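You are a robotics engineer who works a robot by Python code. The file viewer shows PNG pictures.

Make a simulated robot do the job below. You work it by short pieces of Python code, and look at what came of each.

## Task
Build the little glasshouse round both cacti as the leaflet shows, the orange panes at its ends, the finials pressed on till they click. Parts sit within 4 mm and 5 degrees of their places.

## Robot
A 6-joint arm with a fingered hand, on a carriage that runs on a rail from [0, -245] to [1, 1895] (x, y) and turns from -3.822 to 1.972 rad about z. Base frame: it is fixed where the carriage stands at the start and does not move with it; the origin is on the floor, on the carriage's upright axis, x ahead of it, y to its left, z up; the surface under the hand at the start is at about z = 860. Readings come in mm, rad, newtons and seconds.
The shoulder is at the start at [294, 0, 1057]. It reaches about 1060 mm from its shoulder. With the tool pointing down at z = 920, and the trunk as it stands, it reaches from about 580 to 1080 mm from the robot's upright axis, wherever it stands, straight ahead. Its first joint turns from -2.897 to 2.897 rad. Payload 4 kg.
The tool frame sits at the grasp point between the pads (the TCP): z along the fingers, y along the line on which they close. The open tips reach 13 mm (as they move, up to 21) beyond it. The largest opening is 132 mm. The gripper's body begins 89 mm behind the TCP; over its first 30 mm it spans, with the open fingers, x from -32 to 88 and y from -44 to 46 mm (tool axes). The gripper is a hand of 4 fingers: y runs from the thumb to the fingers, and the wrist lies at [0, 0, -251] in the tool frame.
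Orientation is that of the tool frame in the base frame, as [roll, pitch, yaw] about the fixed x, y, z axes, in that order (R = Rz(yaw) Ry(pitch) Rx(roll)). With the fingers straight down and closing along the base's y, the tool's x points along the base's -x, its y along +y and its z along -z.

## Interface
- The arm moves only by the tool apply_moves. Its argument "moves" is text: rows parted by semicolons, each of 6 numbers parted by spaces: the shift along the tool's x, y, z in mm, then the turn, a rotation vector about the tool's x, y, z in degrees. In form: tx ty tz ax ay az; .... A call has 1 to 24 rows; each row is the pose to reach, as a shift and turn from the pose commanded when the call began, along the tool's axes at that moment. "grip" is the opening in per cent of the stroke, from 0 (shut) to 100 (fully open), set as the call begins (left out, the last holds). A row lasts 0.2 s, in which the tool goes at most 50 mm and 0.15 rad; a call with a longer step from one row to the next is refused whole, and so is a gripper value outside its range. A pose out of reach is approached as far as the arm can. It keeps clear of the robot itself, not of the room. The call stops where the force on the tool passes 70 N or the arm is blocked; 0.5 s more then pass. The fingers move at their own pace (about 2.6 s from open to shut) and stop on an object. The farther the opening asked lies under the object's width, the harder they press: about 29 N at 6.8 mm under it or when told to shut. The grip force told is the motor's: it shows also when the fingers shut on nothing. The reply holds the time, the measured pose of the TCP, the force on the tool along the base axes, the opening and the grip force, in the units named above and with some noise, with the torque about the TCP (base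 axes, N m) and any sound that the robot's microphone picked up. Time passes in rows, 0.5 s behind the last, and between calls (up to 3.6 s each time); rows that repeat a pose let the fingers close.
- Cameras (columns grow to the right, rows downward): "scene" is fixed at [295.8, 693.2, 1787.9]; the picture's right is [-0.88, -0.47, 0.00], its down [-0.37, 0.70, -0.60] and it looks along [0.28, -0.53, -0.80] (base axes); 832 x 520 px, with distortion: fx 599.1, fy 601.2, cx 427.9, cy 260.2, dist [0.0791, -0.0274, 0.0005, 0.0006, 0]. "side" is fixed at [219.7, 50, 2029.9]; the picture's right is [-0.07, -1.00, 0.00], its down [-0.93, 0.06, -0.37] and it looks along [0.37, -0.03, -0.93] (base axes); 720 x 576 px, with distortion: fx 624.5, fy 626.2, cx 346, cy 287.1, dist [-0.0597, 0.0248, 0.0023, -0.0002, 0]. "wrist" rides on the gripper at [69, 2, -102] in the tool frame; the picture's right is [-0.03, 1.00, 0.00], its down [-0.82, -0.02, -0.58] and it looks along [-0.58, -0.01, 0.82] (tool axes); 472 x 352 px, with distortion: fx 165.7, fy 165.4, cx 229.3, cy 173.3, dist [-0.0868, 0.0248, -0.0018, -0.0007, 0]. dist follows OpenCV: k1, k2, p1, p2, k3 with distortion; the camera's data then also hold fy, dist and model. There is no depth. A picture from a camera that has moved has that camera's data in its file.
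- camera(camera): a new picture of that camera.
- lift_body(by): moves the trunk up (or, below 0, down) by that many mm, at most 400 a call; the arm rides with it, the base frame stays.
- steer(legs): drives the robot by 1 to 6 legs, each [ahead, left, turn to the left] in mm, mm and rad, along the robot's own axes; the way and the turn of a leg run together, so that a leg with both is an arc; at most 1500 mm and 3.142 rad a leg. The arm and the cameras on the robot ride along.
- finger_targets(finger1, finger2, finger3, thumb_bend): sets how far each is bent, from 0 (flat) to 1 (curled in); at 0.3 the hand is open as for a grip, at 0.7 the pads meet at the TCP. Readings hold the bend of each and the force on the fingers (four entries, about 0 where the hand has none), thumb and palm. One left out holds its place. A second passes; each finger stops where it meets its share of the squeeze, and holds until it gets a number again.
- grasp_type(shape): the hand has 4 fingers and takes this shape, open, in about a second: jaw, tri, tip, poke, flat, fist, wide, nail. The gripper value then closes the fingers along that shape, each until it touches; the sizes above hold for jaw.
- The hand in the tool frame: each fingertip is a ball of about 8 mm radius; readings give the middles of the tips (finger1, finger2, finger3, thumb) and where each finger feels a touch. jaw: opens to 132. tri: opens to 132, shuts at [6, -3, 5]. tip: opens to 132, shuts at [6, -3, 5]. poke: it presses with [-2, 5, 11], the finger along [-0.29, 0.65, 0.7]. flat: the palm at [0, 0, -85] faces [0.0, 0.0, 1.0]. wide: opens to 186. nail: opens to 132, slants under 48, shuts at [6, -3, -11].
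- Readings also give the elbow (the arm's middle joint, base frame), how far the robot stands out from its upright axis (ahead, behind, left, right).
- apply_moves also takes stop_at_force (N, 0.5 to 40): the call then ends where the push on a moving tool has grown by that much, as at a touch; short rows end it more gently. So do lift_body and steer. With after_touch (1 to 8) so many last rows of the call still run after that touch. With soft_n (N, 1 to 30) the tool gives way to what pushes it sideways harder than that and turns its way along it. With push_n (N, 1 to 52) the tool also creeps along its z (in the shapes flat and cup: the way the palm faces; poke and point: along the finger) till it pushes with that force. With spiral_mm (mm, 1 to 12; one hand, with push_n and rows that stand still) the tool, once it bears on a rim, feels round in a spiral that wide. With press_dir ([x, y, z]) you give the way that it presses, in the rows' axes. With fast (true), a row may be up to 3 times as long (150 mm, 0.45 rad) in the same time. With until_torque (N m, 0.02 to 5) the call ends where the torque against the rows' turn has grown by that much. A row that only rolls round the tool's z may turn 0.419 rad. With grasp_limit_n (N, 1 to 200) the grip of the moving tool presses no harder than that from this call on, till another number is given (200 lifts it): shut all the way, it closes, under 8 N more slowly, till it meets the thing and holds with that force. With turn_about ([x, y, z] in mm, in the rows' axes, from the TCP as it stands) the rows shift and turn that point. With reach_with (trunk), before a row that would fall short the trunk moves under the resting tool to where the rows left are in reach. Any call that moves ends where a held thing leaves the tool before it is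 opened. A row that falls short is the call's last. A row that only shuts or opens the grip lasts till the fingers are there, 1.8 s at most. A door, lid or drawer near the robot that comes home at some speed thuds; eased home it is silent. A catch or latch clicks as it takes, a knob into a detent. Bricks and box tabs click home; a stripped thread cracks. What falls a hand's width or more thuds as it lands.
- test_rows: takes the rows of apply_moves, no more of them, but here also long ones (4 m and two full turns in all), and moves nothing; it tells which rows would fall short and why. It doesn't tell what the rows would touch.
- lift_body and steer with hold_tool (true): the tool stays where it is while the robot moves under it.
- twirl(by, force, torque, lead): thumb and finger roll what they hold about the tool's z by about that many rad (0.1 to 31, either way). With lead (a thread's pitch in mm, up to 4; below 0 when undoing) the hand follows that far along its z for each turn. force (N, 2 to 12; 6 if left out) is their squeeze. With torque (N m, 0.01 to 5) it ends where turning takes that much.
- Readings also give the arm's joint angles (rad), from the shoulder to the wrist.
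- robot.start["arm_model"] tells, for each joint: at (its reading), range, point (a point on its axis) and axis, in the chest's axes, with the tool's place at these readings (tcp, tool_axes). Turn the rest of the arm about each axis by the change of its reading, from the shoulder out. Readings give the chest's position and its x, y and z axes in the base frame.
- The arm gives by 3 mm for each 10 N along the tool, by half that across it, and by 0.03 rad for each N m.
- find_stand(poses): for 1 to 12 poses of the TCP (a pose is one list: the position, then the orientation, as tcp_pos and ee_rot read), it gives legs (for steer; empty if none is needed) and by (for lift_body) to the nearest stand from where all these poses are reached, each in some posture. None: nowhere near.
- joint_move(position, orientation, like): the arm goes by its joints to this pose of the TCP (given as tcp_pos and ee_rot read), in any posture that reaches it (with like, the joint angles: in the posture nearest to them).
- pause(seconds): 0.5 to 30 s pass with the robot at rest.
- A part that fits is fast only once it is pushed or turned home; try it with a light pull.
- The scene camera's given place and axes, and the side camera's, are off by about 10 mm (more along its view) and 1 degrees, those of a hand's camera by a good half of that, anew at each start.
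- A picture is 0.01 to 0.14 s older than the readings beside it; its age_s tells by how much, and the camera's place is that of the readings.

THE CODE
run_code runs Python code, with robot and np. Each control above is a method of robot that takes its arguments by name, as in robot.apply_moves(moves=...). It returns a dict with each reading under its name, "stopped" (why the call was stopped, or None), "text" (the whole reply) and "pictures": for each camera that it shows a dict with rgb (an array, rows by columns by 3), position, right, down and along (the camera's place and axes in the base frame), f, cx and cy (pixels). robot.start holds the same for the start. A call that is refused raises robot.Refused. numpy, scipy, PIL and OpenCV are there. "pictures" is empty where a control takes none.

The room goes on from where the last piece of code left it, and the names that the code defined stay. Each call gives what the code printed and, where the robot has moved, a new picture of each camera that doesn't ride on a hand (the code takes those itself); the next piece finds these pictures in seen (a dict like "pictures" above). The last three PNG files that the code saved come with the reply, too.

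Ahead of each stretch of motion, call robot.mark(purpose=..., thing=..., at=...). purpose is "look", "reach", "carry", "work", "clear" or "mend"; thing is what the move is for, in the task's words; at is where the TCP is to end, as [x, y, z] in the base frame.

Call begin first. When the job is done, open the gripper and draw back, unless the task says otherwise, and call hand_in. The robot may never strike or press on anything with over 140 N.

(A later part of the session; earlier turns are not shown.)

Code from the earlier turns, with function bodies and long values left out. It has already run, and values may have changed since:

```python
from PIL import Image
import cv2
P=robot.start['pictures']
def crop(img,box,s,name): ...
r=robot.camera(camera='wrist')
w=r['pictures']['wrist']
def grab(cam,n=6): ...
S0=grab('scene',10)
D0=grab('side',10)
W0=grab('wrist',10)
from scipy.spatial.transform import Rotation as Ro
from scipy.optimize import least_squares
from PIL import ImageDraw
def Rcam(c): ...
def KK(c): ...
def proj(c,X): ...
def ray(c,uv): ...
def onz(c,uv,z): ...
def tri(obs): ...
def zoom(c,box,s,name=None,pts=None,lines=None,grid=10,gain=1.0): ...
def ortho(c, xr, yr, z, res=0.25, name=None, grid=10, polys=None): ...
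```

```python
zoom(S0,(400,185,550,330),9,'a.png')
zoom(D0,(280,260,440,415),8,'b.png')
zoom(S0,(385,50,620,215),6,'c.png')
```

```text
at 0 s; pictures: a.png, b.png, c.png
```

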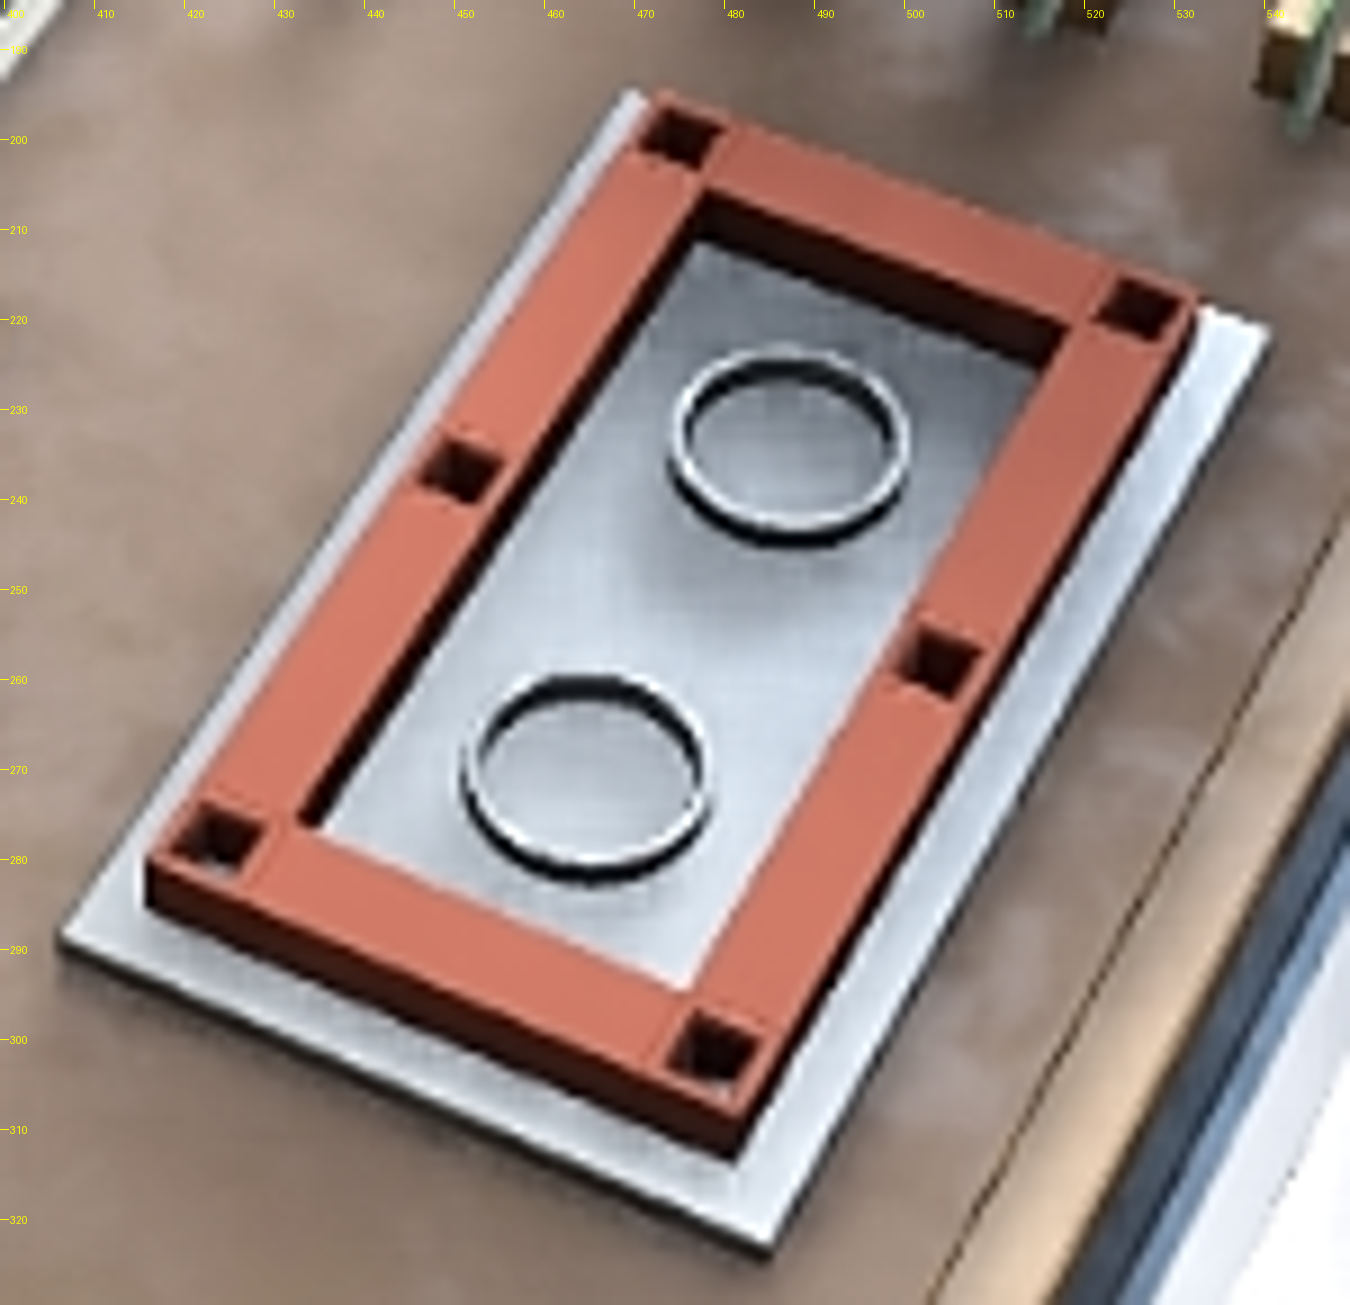

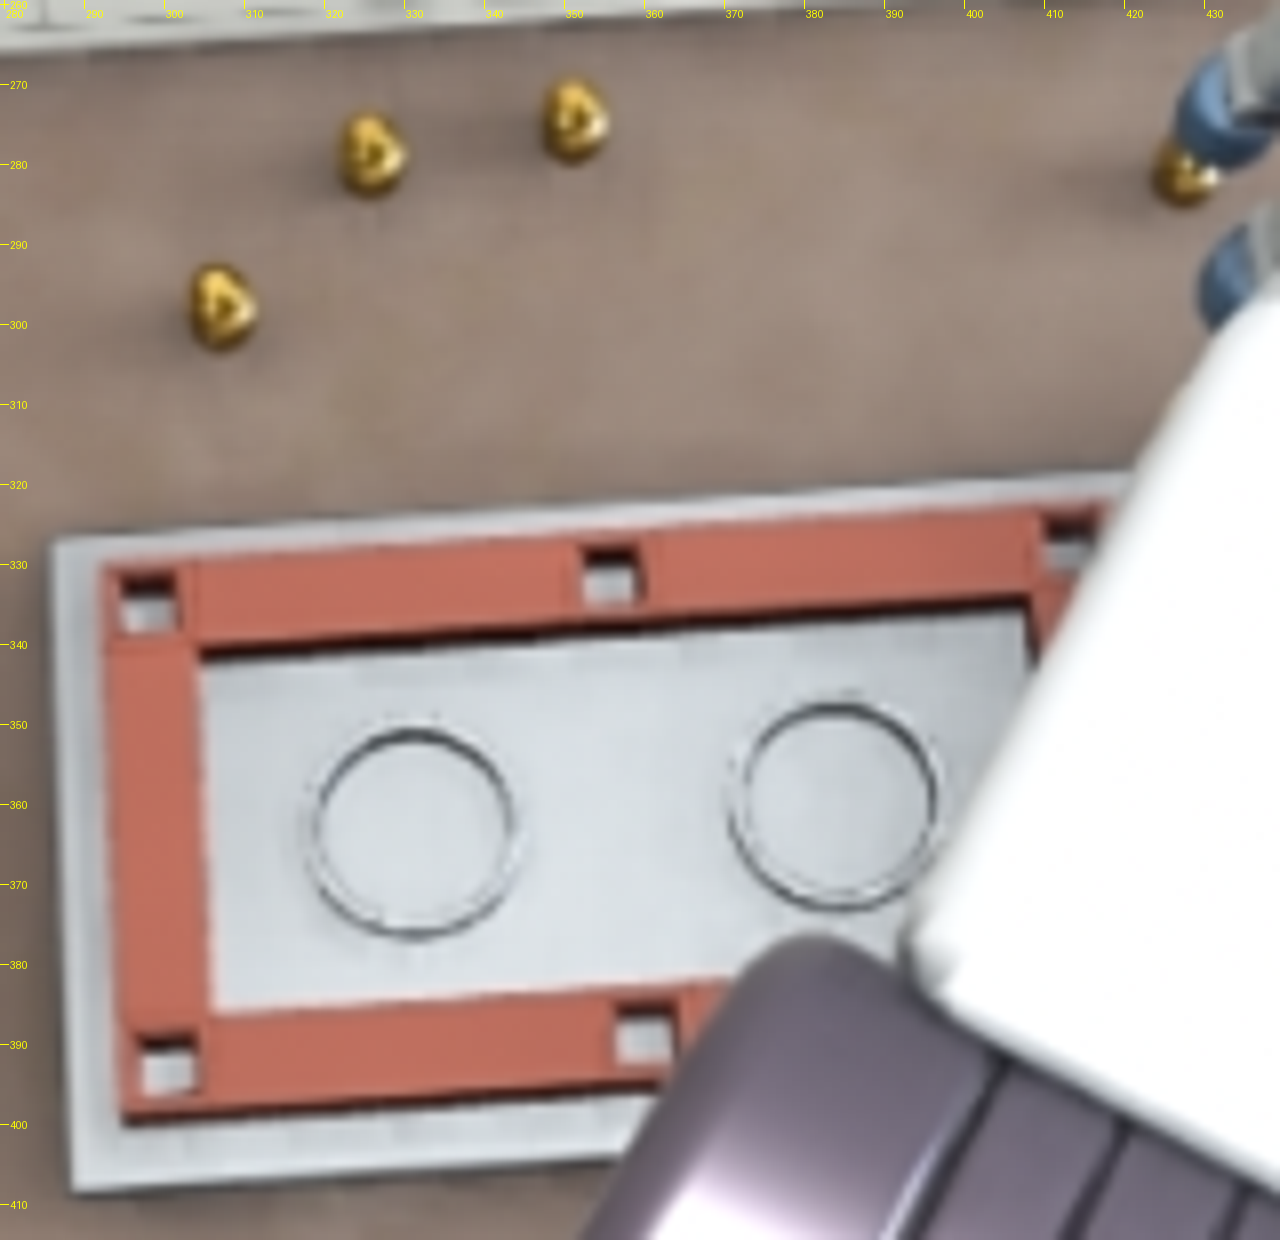

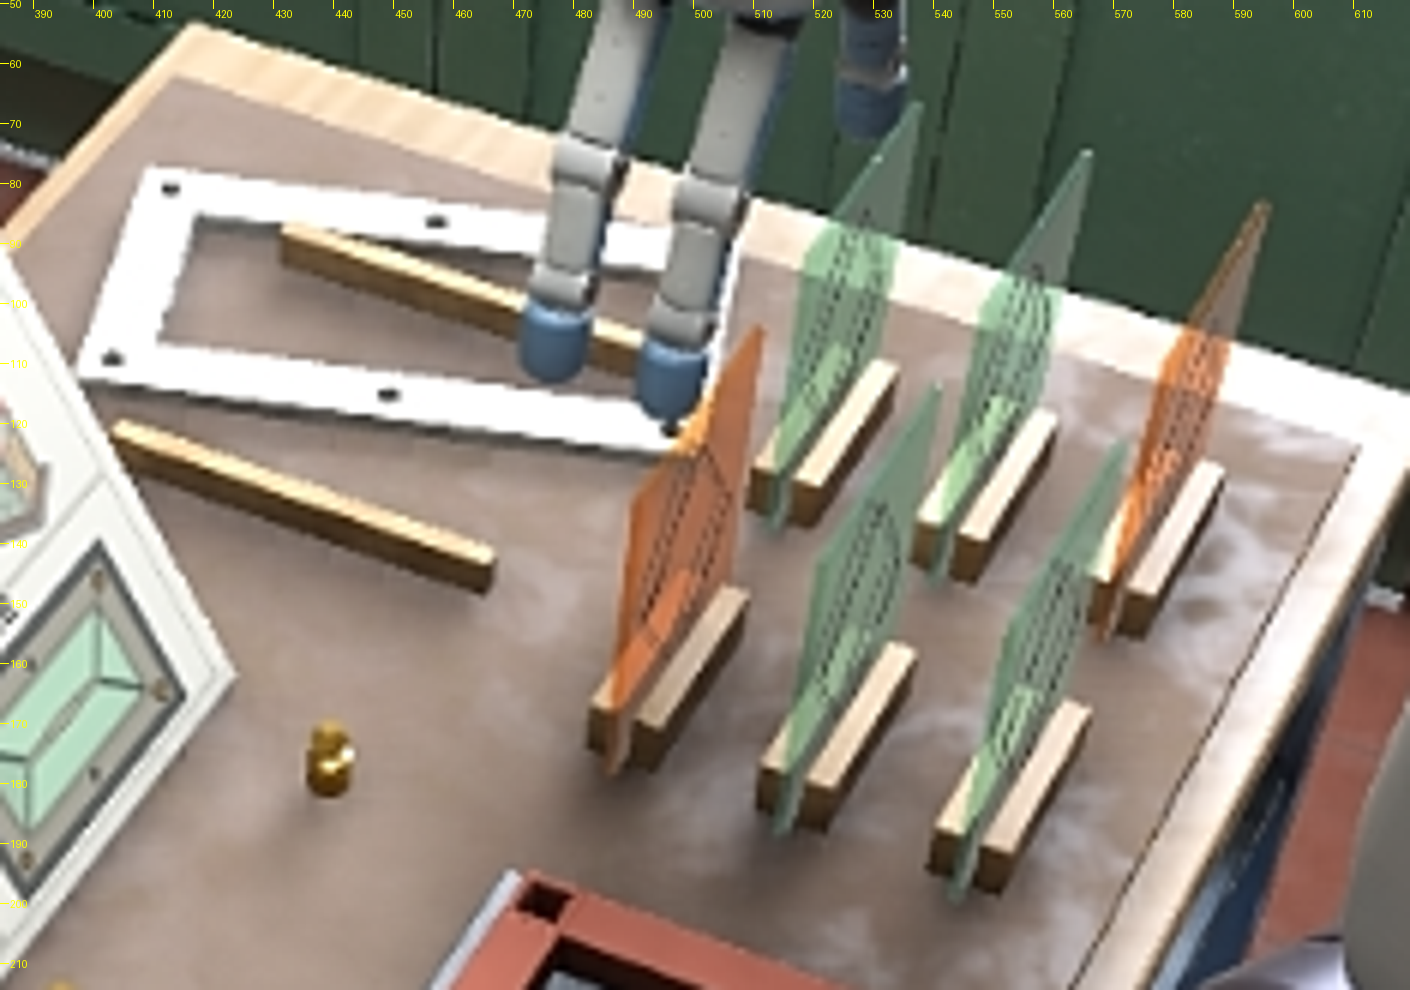

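```python
zoom(S0,(190,280,460,500),5.5,'a.png')
zoom(D0,(60,175,280,455),5,'b.png')
zoom(W0,(220,130,472,352),6,'c.png')
```

```text
at 0 s; pictures: a.png, b.png, c.png
```

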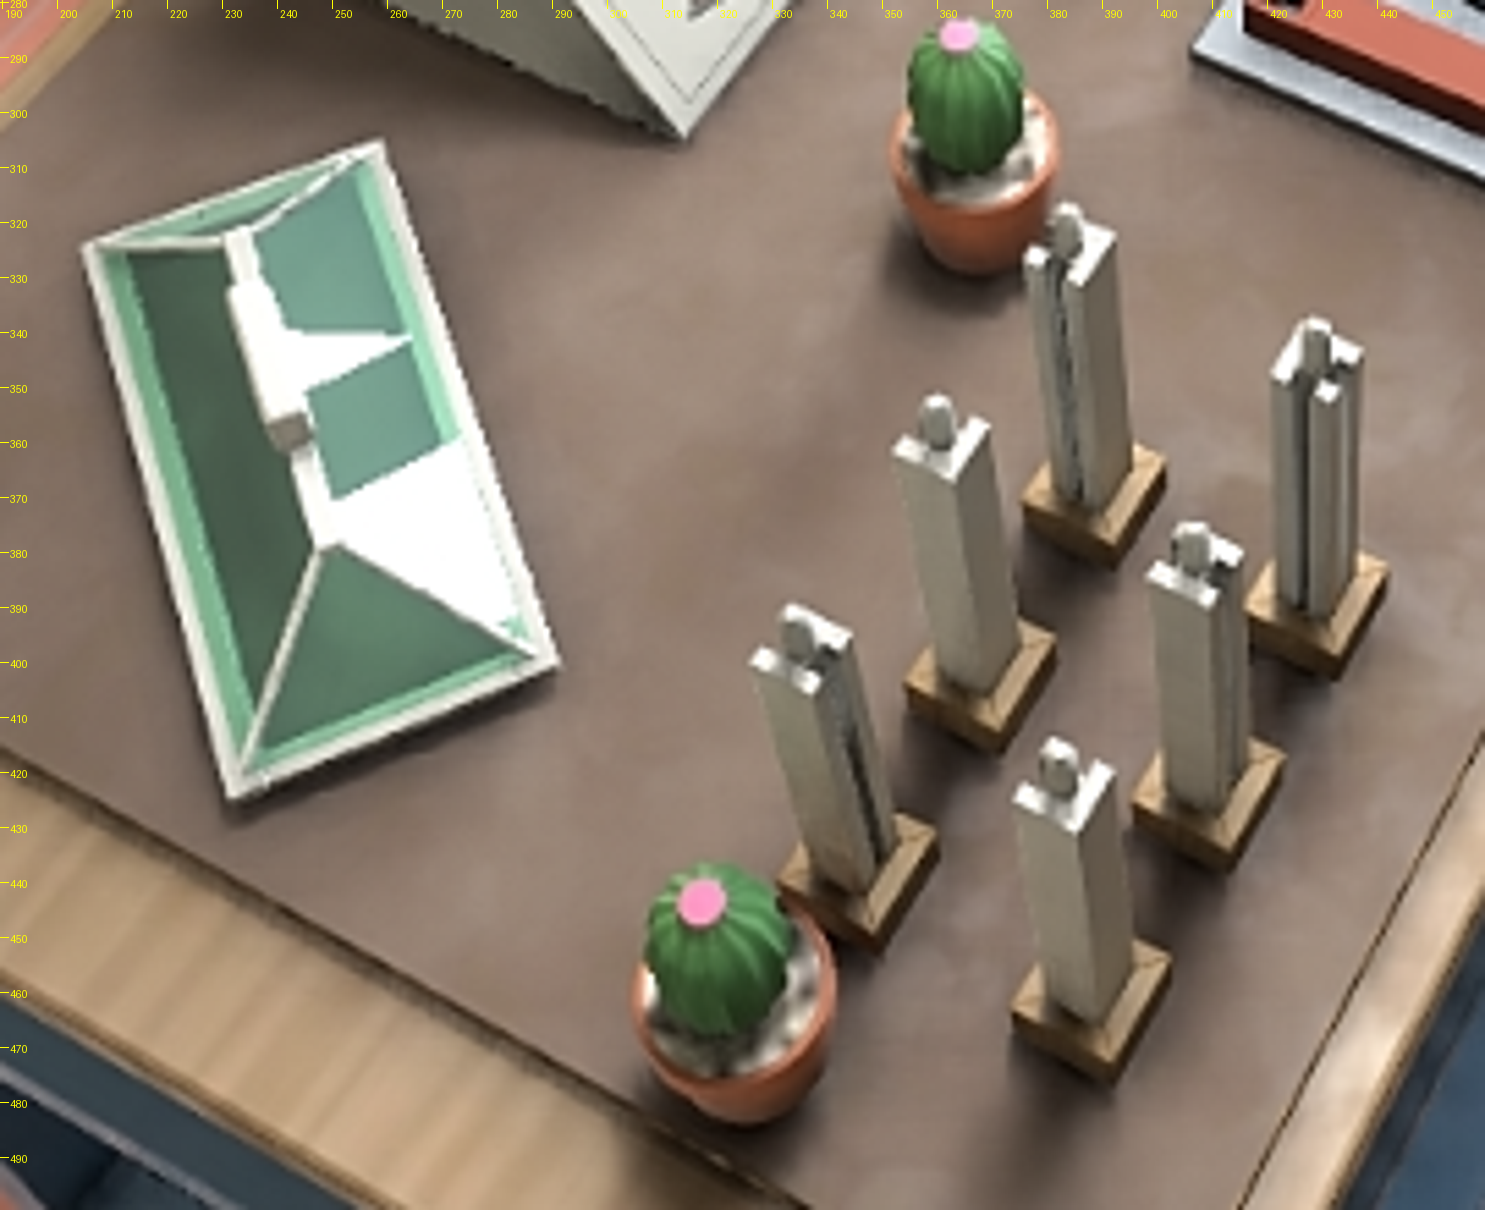

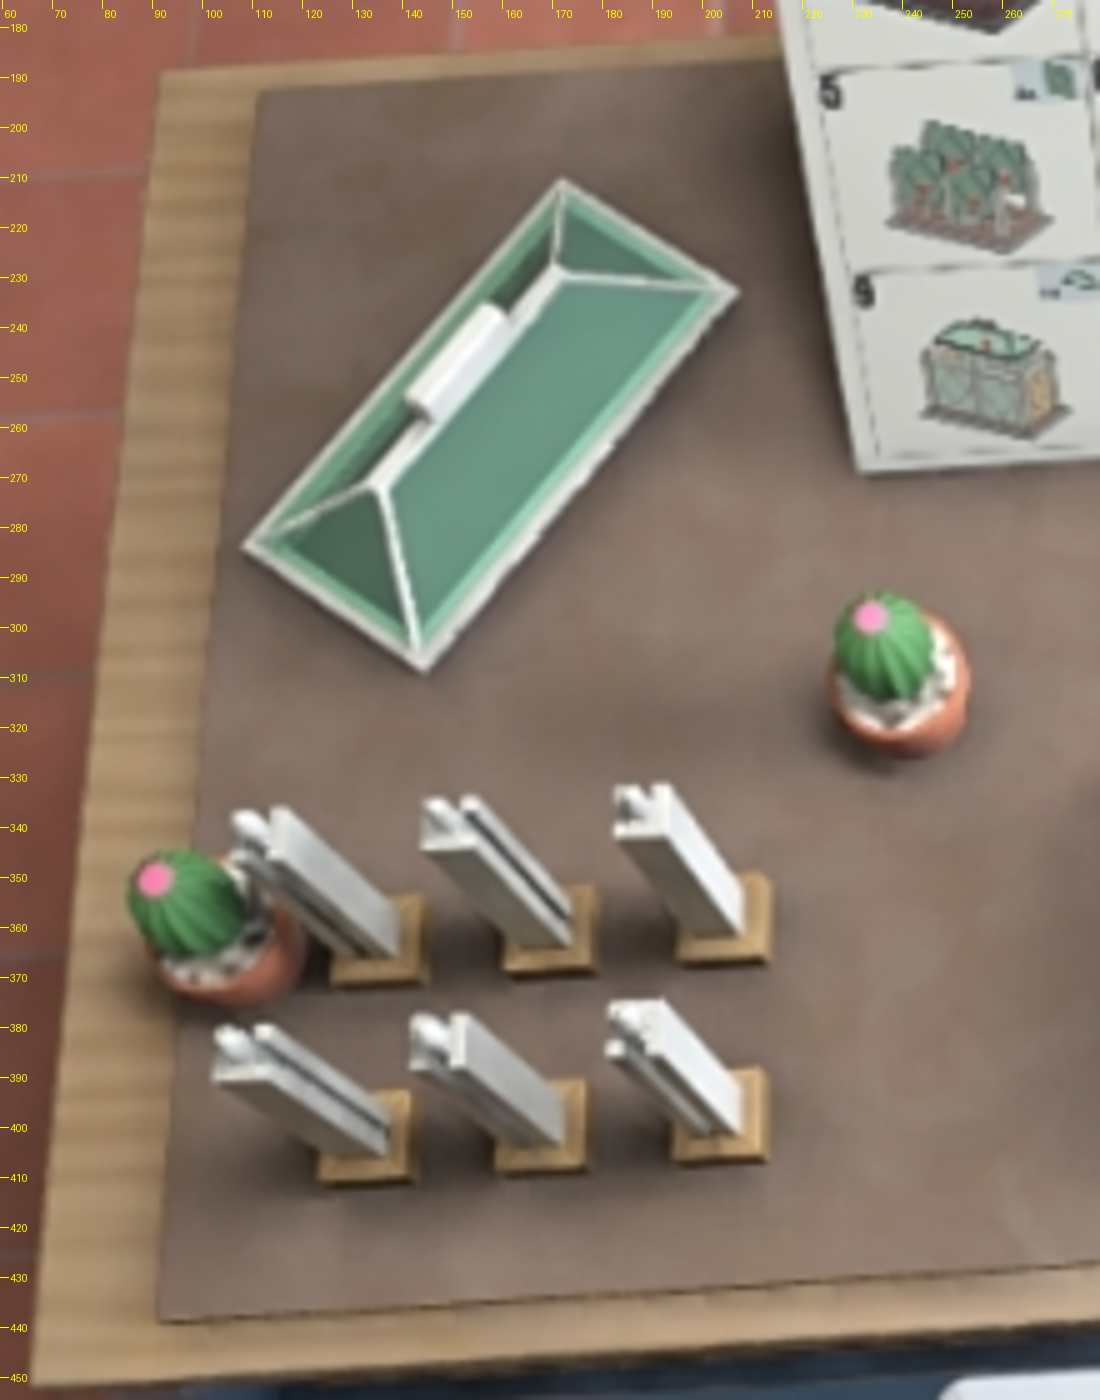

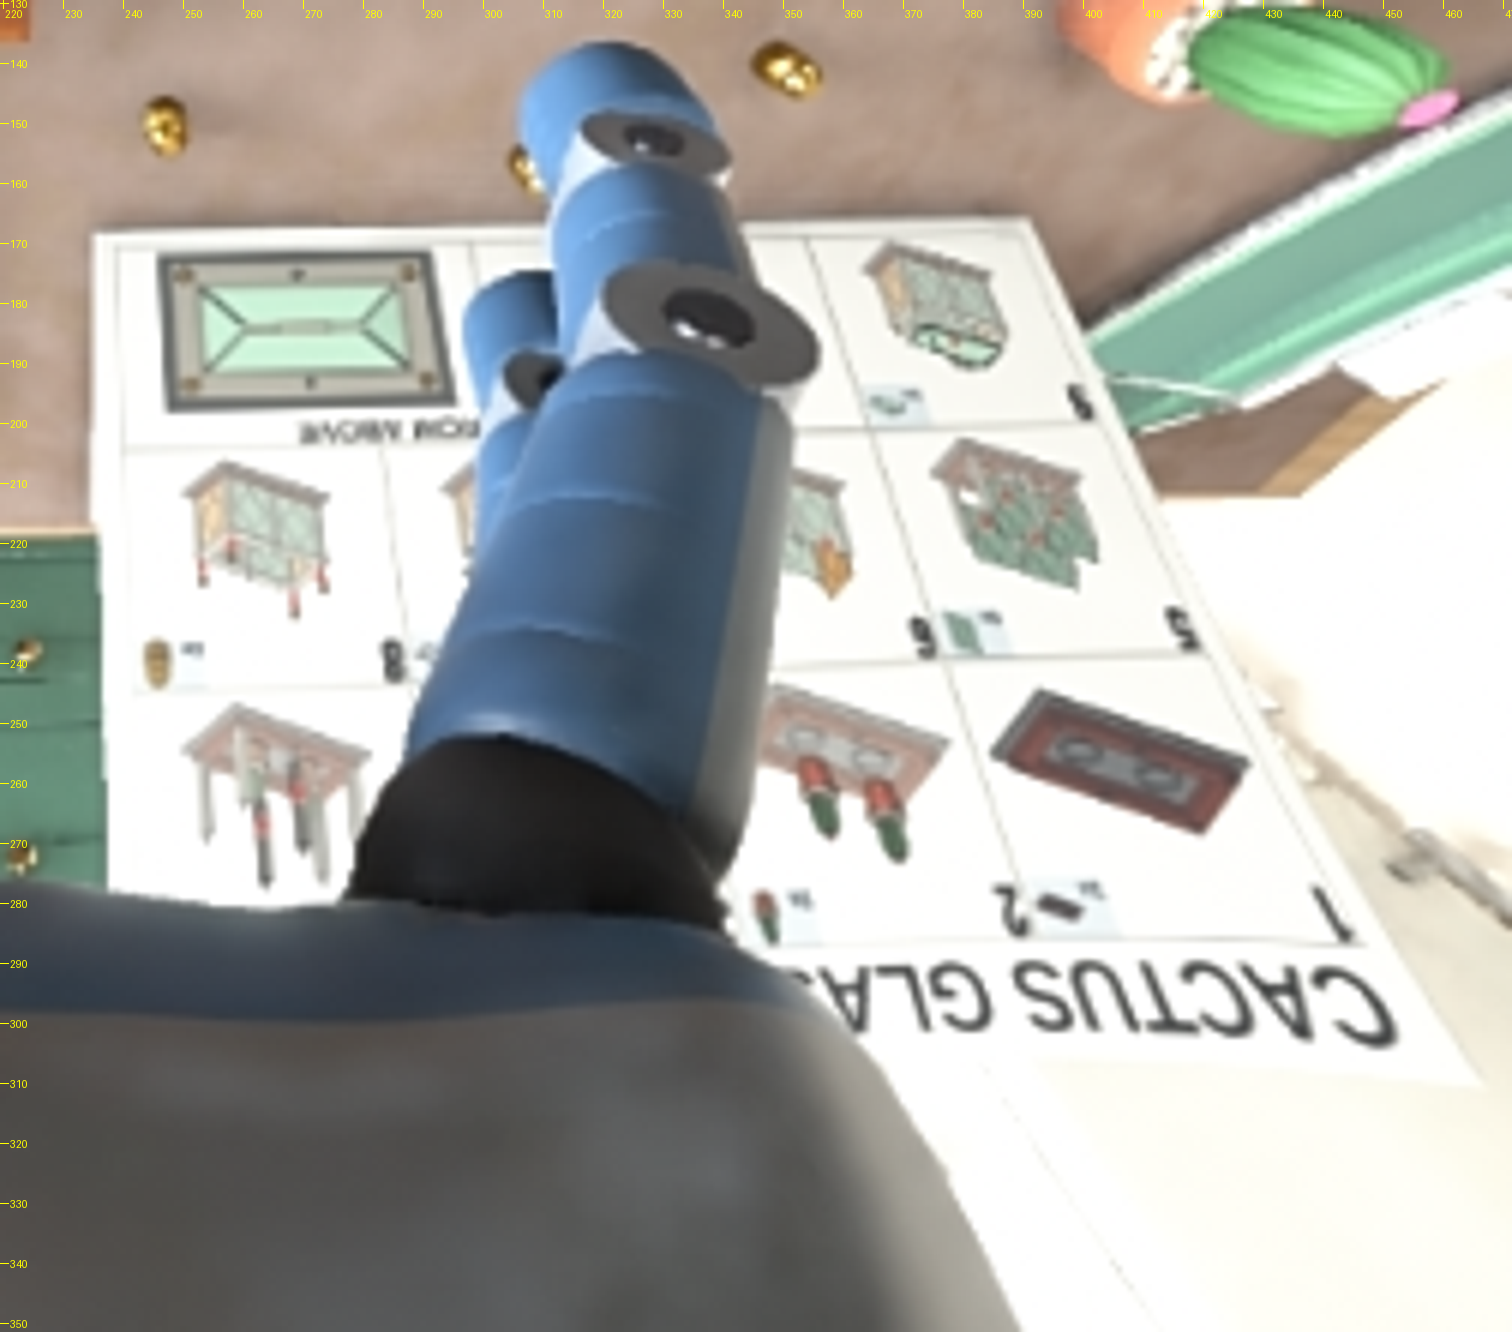

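```python
for i in range(4):
    r=robot.camera(camera='wrist'); print(r.keys() if i==0 else '', r['text'][:300], r['pictures']['wrist']['position'], r['pictures']['wrist']['along'])
def Z(x0,y0,s): return lambda X,Y:np.array([x0+X/s-.5,y0+Y/s-.5])
IM={'S0':('scene',S0),'D0':('side',D0),'W0':('wrist',W0)}
OBS=[]
def add(im,z,**k):
    for n,p in k.items(): OBS.append((im,n,z(*p)))
add('S0',Z(400,185,9),sFR=(681,137),sNR=(1139,308),sFM=(460,470),sNM=(939,662),sFL=(218,838),sNL=(713,1051),pFL=(57,937),pNL=(772,1245),pNR=(1272,330),pFR=(630,88),rR=(790,438),rL=(587,770))
add('D0',Z(280,260,8),sFL=(149,604),sFM=(611,576),sFR=(1070,546),sNL=(169,1064),sNM=(646,1032),pFL=(52,540),pNL=(73,1192),rL=(415,831),rR=(835,803))
add('W0',Z(240,0,6),sNR=(241,222),sNM=(653,224),sNL=(1072,211),sFR=(194,645),sFM=(526,648),sFL=(846,650),pNR=(141,121),pNL=(1184,75),pFR=(104,700),rR=(402,443),rL=(720,449),fl1=(1309,888))
add('S0',Z(385,50,6),hFR=(170,188),hMR=(436,221),hFL=(112,358),hML=(388,394),hNL=(671,430),tFR=(194,21),mFR=(174,76),lBR=(237,677),mNR=(1363,446),gp1=(918,102),gp2=(1088,150),gp3=(1266,202),gp4=(761,325),gp5=(938,384),gp6=(1124,441))
add('D0',Z(410,150,5),hNL=(656,697),hNR=(894,609),hMR=(766,383),tFR=(895,59),mFR=(802,89),mNR=(1079,1265),lBR=(144,533),gp1=(965,706),gp2=(1006,877),gp3=(1050,1055),gp4=(573,730),gp5=(604,905),gp6=(637,1086))
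add('W0',Z(0,0,6),hNL=(900,836),hML=(1039,1058),hFL=(1147,1224),hFR=(960,1270),lBR=(1414,1014),gp1=(413,840),gp2=(243,572),gp4=(946,822),gp5=(868,543),gp6=(770,155))
add('S0',Z(190,280,5.5),fl1=(958,36),fl2=(702,902),lBL=(684,139),roof1=(382,141),roof2=(81,245),roof3=(229,800),roof4=(560,666),rid1=(238,235),rid2=(327,542))
add('D0',Z(60,175,5),fl1=(870,616),fl2=(154,879),lBL=(858,473),roof1=(740,292),roof2=(562,177),roof3=(241,545),roof4=(424,674),rid1=(557,272),rid2=(378,484),mFL=(259,93),mNL=(159,1323),tFL=(161,72))
add('W0',Z(220,130,6),lBL=(1029,217),lTL=(1490,1088))
OBS+= [('S0','lTL',np.array([205.2,170.3])),('S0','lTR',np.array([353.3,33.0])),('D0','lTL',np.array([207.3,128.5])),('D0','lTR',np.array([448.5,115.3])),('S0','mFL',np.array([122.0,378.5])),('S0','tFL',np.array([92.5,399.5]))]
def adj(c,p):
    R=Rcam(c); q=dict(c)
    q['position']=c['position']+R.T@p[:3]
    R2=Ro.from_rotvec(p[3:6]).as_matrix()@R
    q['right'],q['down'],q['along']=R2
    return q
names=sorted({n for _,n,_ in OBS if sum(1 for o in OBS if o[1]==n)>1})
X0={n:tri([(IM[i][1],uv) for i,m,uv in OBS if m==n]) for n in names}
for n in names: print(n,np.round(X0[n][0],1),X0[n][1])
```

```text
dict_keys(['stopped', 'text', 'taken', 'pictures']) taken [ 524.4 -187.8 1213.2] [ 0.5785 -0.0145 -0.8157]
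 taken [ 524.4 -187.8 1213.2] [ 0.5785 -0.0145 -0.8157]
 taken [ 524.4 -187.8 1213.2] [ 0.5785 -0.0145 -0.8157]
 taken [ 524.4 -187.8 1213.2] [ 0.5785 -0.0145 -0.8157]
fl1 [655.5 231.2 951.7] [array([ 0.97, -3.43]), array([4.01, 1.83]), array([-1.07, -7.22])]
fl2 [569.5 491.1 949.6] [array([6.28, 3.8 ]), array([-0.46, -5.72])]
gp1 [ 615.3 -451.9  970.2] [array([3.61, 0.71]), array([-0.56, -7.36]), array([ 1.38, -3.84])]
gp2 [ 549.3 -454.5  968.1] [array([3.65, 1.21]), array([ 0.15, -7.46]), array([ 1.78, -3.86])]
gp3 [ 479.9 -453.6  966.8] [array([4.19, 2.2 ]), array([-0.74, -5.79])]
gp4 [ 615.9 -303.1  970.6] [array([3.18, 1.71]), array([-0.99, -7.5 ]), array([-0.52, -4.04])]
gp5 [ 550.2 -306.3  964.8] [array([3.1 , 2.59]), array([ 0.06, -7.53]), array([-0.39, -4.06])]
gp6 [ 481.8 -305.9  965.3] [array([3.41, 3.05]), array([ 0.1 , -6.93]), array([-1.13, -3.55])]
hFL [ 899.8 -319.1  844.2] [array([-0.1 , -0.25]), array([ 0.07, -0.19])]
hFR [ 933.9 -429.6  843.6] [array([-0.2 , -0.88]), array([ 0.33, -0.59])]
hML [ 791.5 -352.7  842.9] [array([-0.1 , -0.16]), array([ 0.04, -0.15])]
hMR [ 811.9 -458.5  840.6] [array([3.53, 2.4 ]), array([-0.64, -4.9 ])]
hNL [ 673.2 -383.3  843.3] [array([2.89, 1.38]), array([-0.42, -6.42]), array([ 0.23, -2.42])]
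lBL [759.6 253.3 850. ] [array([3.84, 1.46]), array([-1.11, -6.78]), array([ 0.39, -2.5 ])]
lBR [ 759.3 -178.1  847.8] [array([2.94, 0.62]), array([-1.33, -6.39]), array([ 0.07, -2.85])]
lTL [ 914.   250.3 1117.7] [array([ 0.29, -3.04]), array([5.48, 2.19]), array([-1.14, -7.18])]
lTR [ 914.8 -182.  1109.3] [array([4.13, 3.35]), array([-0.92, -5.45])]
mFL [962.2 521.6 839.8] [array([-1.27, -4.57]), array([5.81, 2.89])]
mFR [ 966.5 -512.   826.4] [array([3.41, 2.52]), array([-0.64, -4.79])]
mNR [ 427.4 -508.2  835.1] [array([3.92, 1.91]), array([-0.69, -5.31])]
pFL [623.6 143.  847.9] [array([4.94, 2.98]), array([-0.56, -5.47])]
pFR [ 630.6 -131.   853.6] [array([0.38, 0.21]), array([0.02, 0.45])]
pNL [462.2 144.9 855.6] [array([3.27, 1.96]), array([-1.62, -7.05]), array([ 1.3 , -6.07])]
pNR [ 468.5 -130.2  855.2] [array([0.49, 0.03]), array([0.13, 0.72])]
rL [542.9  59.1 860.4] [array([4.01, 2.04]), array([-1.66, -7.07]), array([-0.41, -3.02])]
rR [542.6 -44.  859.5] [array([3.71, 2.43]), array([-1.02, -6.93]), array([-0.32, -2.71])]
rid1 [835.  369.5 894.6] [array([5.75, 3.3 ]), array([-1.13, -5.31])]
rid2 [746.9 438.8 891.1] [array([6.02, 3.42]), array([-0.97, -5.44])]
roof1 [842.9 303.1 851.4] [array([5.38, 3.16]), array([-1.02, -5.22])]
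roof2 [902.5 380.7 853.6] [array([5.6 , 3.13]), array([-1.17, -5.04])]
roof3 [739.5 506.  855.3] [array([5.9 , 3.29]), array([-0.87, -5.13])]
roof4 [679.8 428.  852.1] [array([5.98, 3.5 ]), array([-0.74, -5.6 ])]
sFL [600.3 119.7 874.2] [array([3.68, 1.7 ]), array([-1.49, -7.2 ]), array([ 0.03, -3.39])]
sFM [600.6   6.8 871.9] [array([3.44, 1.84]), array([-1.33, -7.3 ]), array([-0.15, -3.46])]
sFR [ 600.4 -106.1  870.3] [array([3.17, 1.93]), array([-1.17, -7.03]), array([-0.39, -3.23])]
sNL [487.5 120.  874.3] [array([3.54, 1.97]), array([-1.74, -7.38]), array([ 0.58, -5.33])]
sNM [486.9   7.8 873.2] [array([3.26, 2.03]), array([-1.74, -6.99]), array([-0.6 , -4.44])]
sNR [ 493.3 -104.6  875.4] [array([0.48, 0.07]), array([0.08, 0.69])]
tFL [981.1 569.8 832.8] [array([-1.37, -4.64]), array([6.19, 2.91])]
tFR [ 984.8 -563.   817.7] [array([3.19, 2.39]), array([-0.58, -4.55])]
at 0 s; pictures: none, as the robot has not moved
```

```python
def pose(r): return np.array(r['tcp_pos'],float),Ro.from_euler('xyz',r['ee_rot']).as_matrix()
p0,R0=pose(robot.start)
tips0=np.array([[18,74,5],[-18,74,5],[-18,-74,5],[18,-74,5]],float)
print(robot.start['fingertips'])
def ballcirc(c,X,r=8):
    d=X-c['position']; L=np.linalg.norm(d); d/=L
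    a=np.cross(d,[0.3,0.2,1]); a/=np.linalg.norm(a); b=np.cross(d,a)
    t=np.linspace(0,2*np.pi,40); rr=r*np.sqrt(1-(r/L)**2)
    return proj(c,X-d*r*r/L+rr*(np.outer(np.cos(t),a)+np.outer(np.sin(t),b)))
TW=p0+tips0@R0.T
zoom(W0,(90,120,370,230),5,'a.png',lines=[ballcirc(W0,X) for X in TW])
zoom(S0,(460,30,560,130),10,'b.png',lines=[ballcirc(S0,X) for X in TW])
zoom(D0,(415,245,555,315),10,'c.png',lines=[ballcirc(D0,X) for X in TW])
```

```text
[[17.6, 74.8, 5.0], [-18.3, 73.8, 4.5], [-17.8, -74.9, 5.7], [17.9, -74.4, 4.7]]
at 0 s; pictures: a.png, b.png, c.png
```

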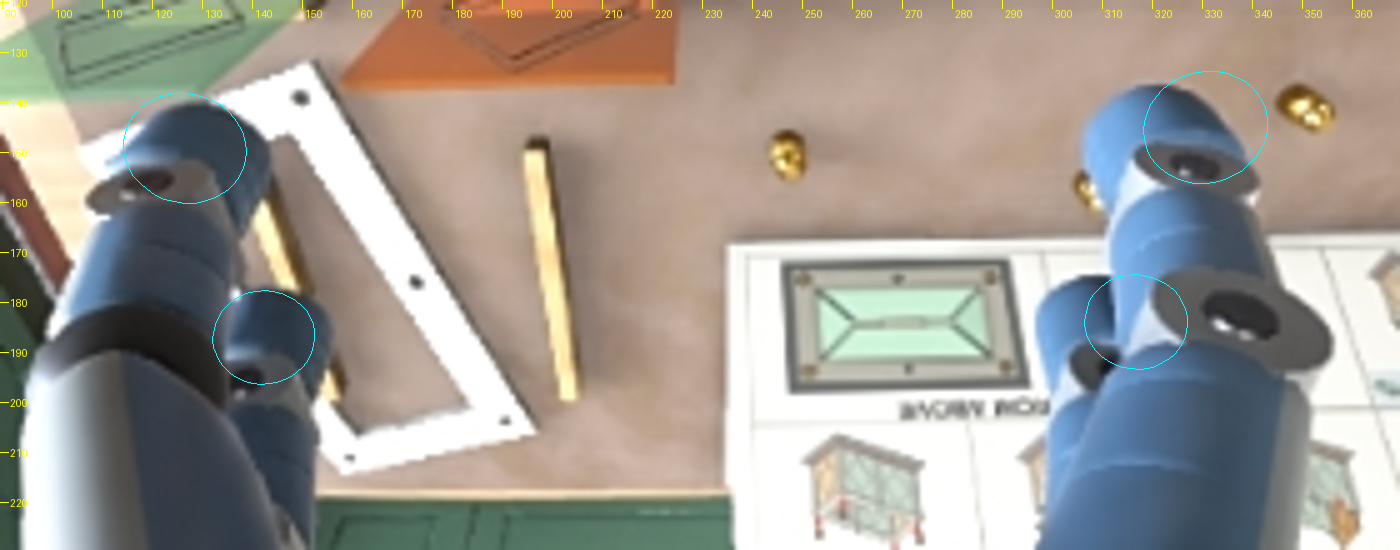

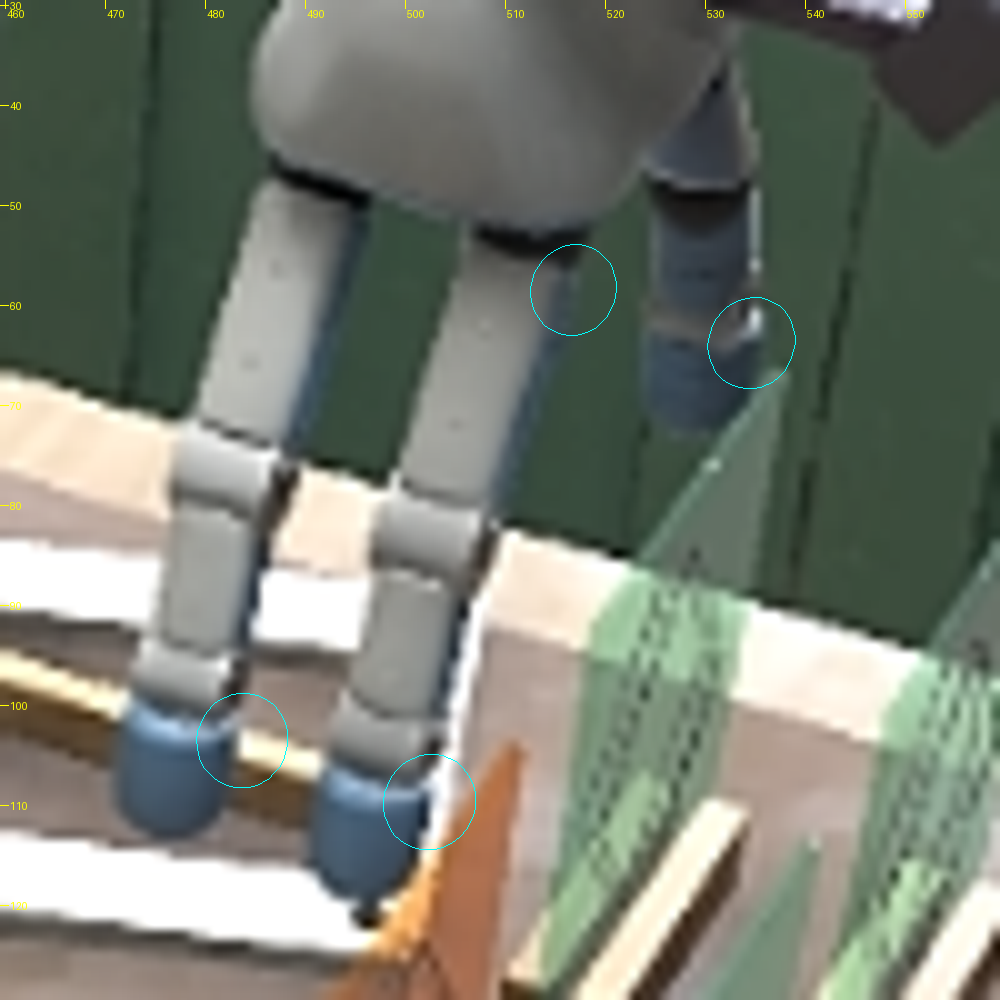

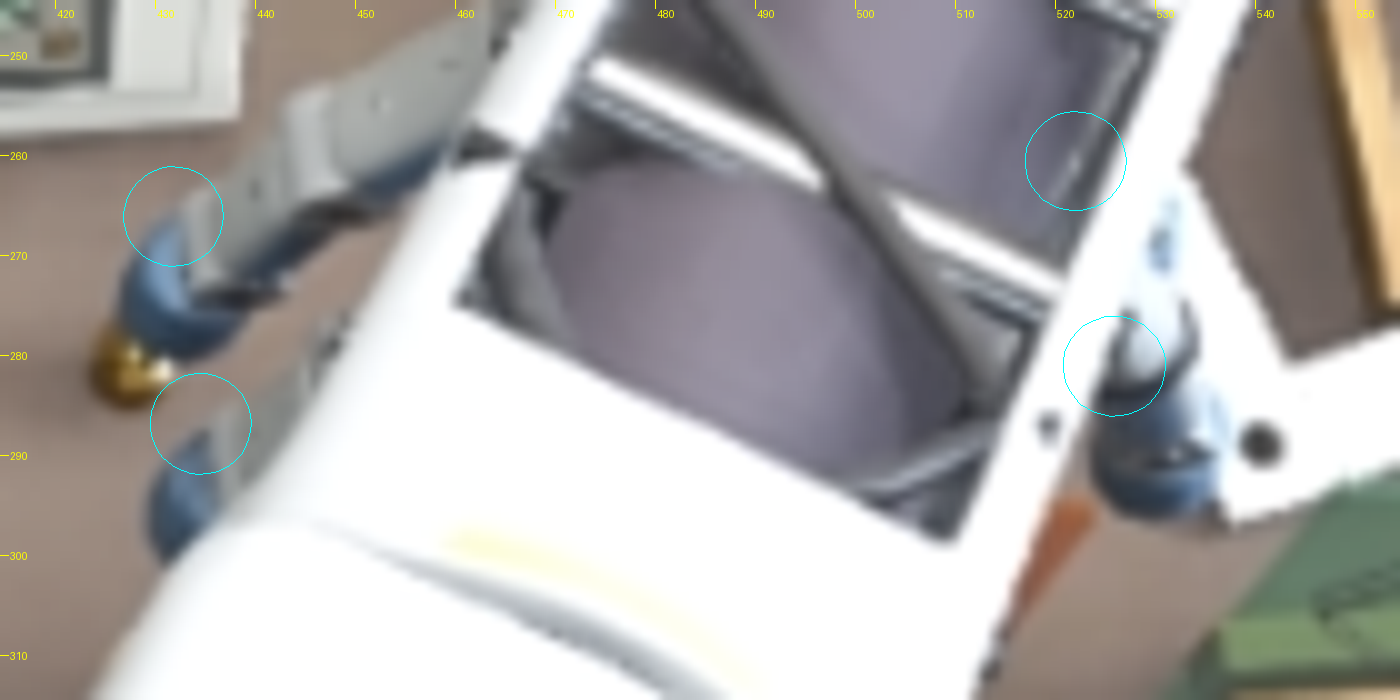

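```python
TIPOBS=[('W0',3,Z(90,120,5)(207,160)),('W0',2,Z(90,120,5)(283,337)),('W0',0,Z(90,120,5)(1146,145)),('W0',1,Z(90,120,5)(1084,323)),
('S0',1,Z(460,30,10)(172,780)),('S0',0,Z(460,30,10)(365,845)),('S0',3,Z(460,30,10)(695,385)),
('D0',1,Z(415,245,10)(180,300)),('D0',0,Z(415,245,10)(207,510)),('D0',3,Z(415,245,10)(1155,460))]
IMPOSE={'W0':(p0,R0),'S0':(p0,R0),'D0':(p0,R0)}
LEVEL=[['sFL','sFM','sFR','sNL','sNM','sNR'],['pFL','pFR','pNL','pNR'],['mFL','mFR','mNR','mNL'],['tFL','tFR'],['lBL','lBR'],['lTL','lTR'],['gp1','gp2','gp3','gp4','gp5','gp6'],['roof1','roof2','roof3','roof4'],['fl1','fl2'],['rL','rR']]
CAL={'scene':np.zeros(6),'side':np.zeros(6),'wrist':np.zeros(6)}
PTS={}
def BA(verbose=True,extra=None):
    names=sorted({n for _,n,_ in OBS if sum(1 for o in OBS if o[1]==n)>1})
    ix={n:i for i,n in enumerate(names)}
    wims=[k for k in IM if IM[k][0]=='wrist']
    X=np.array([PTS[n] if n in PTS else tri([(adj(IM[i][1],CAL[IM[i][0]]),uv) for i,m,uv in OBS if m==n])[0] for n in names])
    byim={k:([ix[n] for i,n,uv in OBS if i==k and n in ix],np.array([uv for i,n,uv in OBS if i==k and n in ix]),[n for i,n,uv in OBS if i==k and n in ix]) for k in IM}
    nw=len(wims)
    def unpack(v):
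        cal={'scene':v[0:6],'side':v[6:12],'wrist':v[12:18]}
        wp=v[20:20+6*nw].reshape(-1,6)
        cams={k:adj(IM[k][1],cal[IM[k][0]]+(wp[wims.index(k)] if k in wims else 0)) for k in IM}
        return cal,v[18:20],wp,v[20+6*nw:].reshape(-1,3),cams
    def f(v):
        cal,td,wp,X,cams=unpack(v); out=[]
        for k in IM:
            if len(byim[k][0]): out.append(((proj(cams[k],X[byim[k][0]])-byim[k][1])/0.35).ravel())
        for k in ['scene','side']: out+= [cal[k][:3]/[8,8,14],cal[k][3:]/0.012]
        out+=[cal['wrist'][:3]/[4,4,7],cal['wrist'][3:]/0.007]
        out+=[(wp[:,:3]/0.4).ravel(),(wp[:,3:]/0.0015).ravel()]
        for k,i,uv in TIPOBS:
            t=tips0[i]+[0,np.sign(tips0[i][1])*td[0],td[1]]
            p,R=IMPOSE[k]; out.append((proj(cams[k],p+R@t)[0]-uv)/(1.5 if IM[k][0]=='wrist' else 0.8))
        out.append(td/4)
        for L in LEVEL:
            z=np.array([X[ix[n],2] for n in L if n in ix])
            if len(z)>1: out.append((z-z.mean())/0.3)
        if extra: out.append(extra({n:X[ix[n]] for n in names}))
        return np.concatenate(out)
    v0=np.r_[CAL['scene'],CAL['side'],CAL['wrist'],0,0,np.zeros(6*nw),X.ravel()]
    s=least_squares(f,v0,loss='soft_l1',f_scale=2,x_scale='jac')
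    cal,td,wp,X,cams=unpack(s.x)
    CAL.update({k:v.copy() for k,v in cal.items()}); PTS.update({n:X[ix[n]] for n in names})
    if verbose:
        for k in cal: print(k,np.round(cal[k][:3],1),np.round(np.degrees(cal[k][3:]),2))
        print('tipd',td,'cost',s.cost)
        for k in IM:
            if len(byim[k][0]):
                e=proj(cams[k],X[byim[k][0]])-byim[k][1]
                print(k,'rms',np.round(np.sqrt((e**2).mean()),2),[(n,np.round(x,1)) for n,x in zip(byim[k][2],e) if np.abs(x).max()>1], np.round(wp[wims.index(k)][:3],1) if k in wims else '')
    return cams
C=BA()
for n in PTS: print(n,np.round(PTS[n],1))
```

```text
scene [11.7  3.4 11.9] [-0.68 -0.01 -0.09]
side [-8.4 -6.9  6.7] [-0.43 -0.36  0.13]
wrist [  3.   -2.  -12.6] [ 0.29 -0.07  0.16]
tipd [1.32785662 0.25347469] cost 36.87380659013684
S0 rms 0.19 [] 
D0 rms 0.18 [] 
W0 rms 0.21 [] [ 0. -0. -0.]
fl1 [649.7 225.7 969.7]
fl2 [567.7 479.5 969.7]
gp1 [ 609.9 -440.1  992.9]
gp2 [ 545.3 -440.1  992.9]
gp3 [ 480.1 -440.4  992.8]
gp4 [ 610.3 -294.9  992.9]
gp5 [ 545.4 -294.8  992.9]
gp6 [ 480.4 -294.1  992.9]
hFL [ 878.3 -309.8  872. ]
hFR [ 910.1 -415.2  873.2]
hML [ 772.4 -340.9  872.3]
hMR [ 803.2 -445.6  873.8]
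hNL [ 666.1 -372.4  872.2]
lBL [751.7 246.6 871.3]
lBR [ 751.8 -175.2  871.2]
lTL [ 902.1  246.  1133.2]
lTR [ 902.  -175.3 1133.2]
mFL [952.  507.4 862.7]
mFR [ 952.6 -496.9  862.7]
mNR [ 430.  -495.7  862.8]
pFL [620.4 140.1 875.3]
pFR [ 619.2 -129.7  875.3]
pNL [461.7 140.2 875.5]
pNR [ 462.  -129.4  875.3]
rL [540.1  56.4 882.2]
rR [539.9 -44.1 882.2]
rid1 [827.6 359.8 916.8]
rid2 [741.5 427.6 912.8]
roof1 [834.8 294.9 876.5]
roof2 [894.  370.3 876.6]
roof3 [734.7 492.8 876.6]
roof4 [675.6 417.  876.5]
sFL [596.3 115.9 894.3]
sFM [596.3   5.5 894.2]
sFR [ 595.9 -104.4  894.2]
sNL [486.3 116.  894.3]
sNM [485.8   6.3 894.3]
sNR [ 485.9 -104.4  894.3]
tFL [971.2 554.5 854.7]
tFR [ 970.5 -546.6  854.7]
at 0 s; pictures: none, as the robot has not moved
```

```python
zoom(S0,(345,278,450,410),11,'a.png',grid=5)
zoom(D0,(140,285,260,415),11,'b.png',grid=5)
zoom(S0,(298,375,430,490),11,'c.png',grid=5)
```

```text
at 0 s; pictures: a.png, b.png, c.png
```

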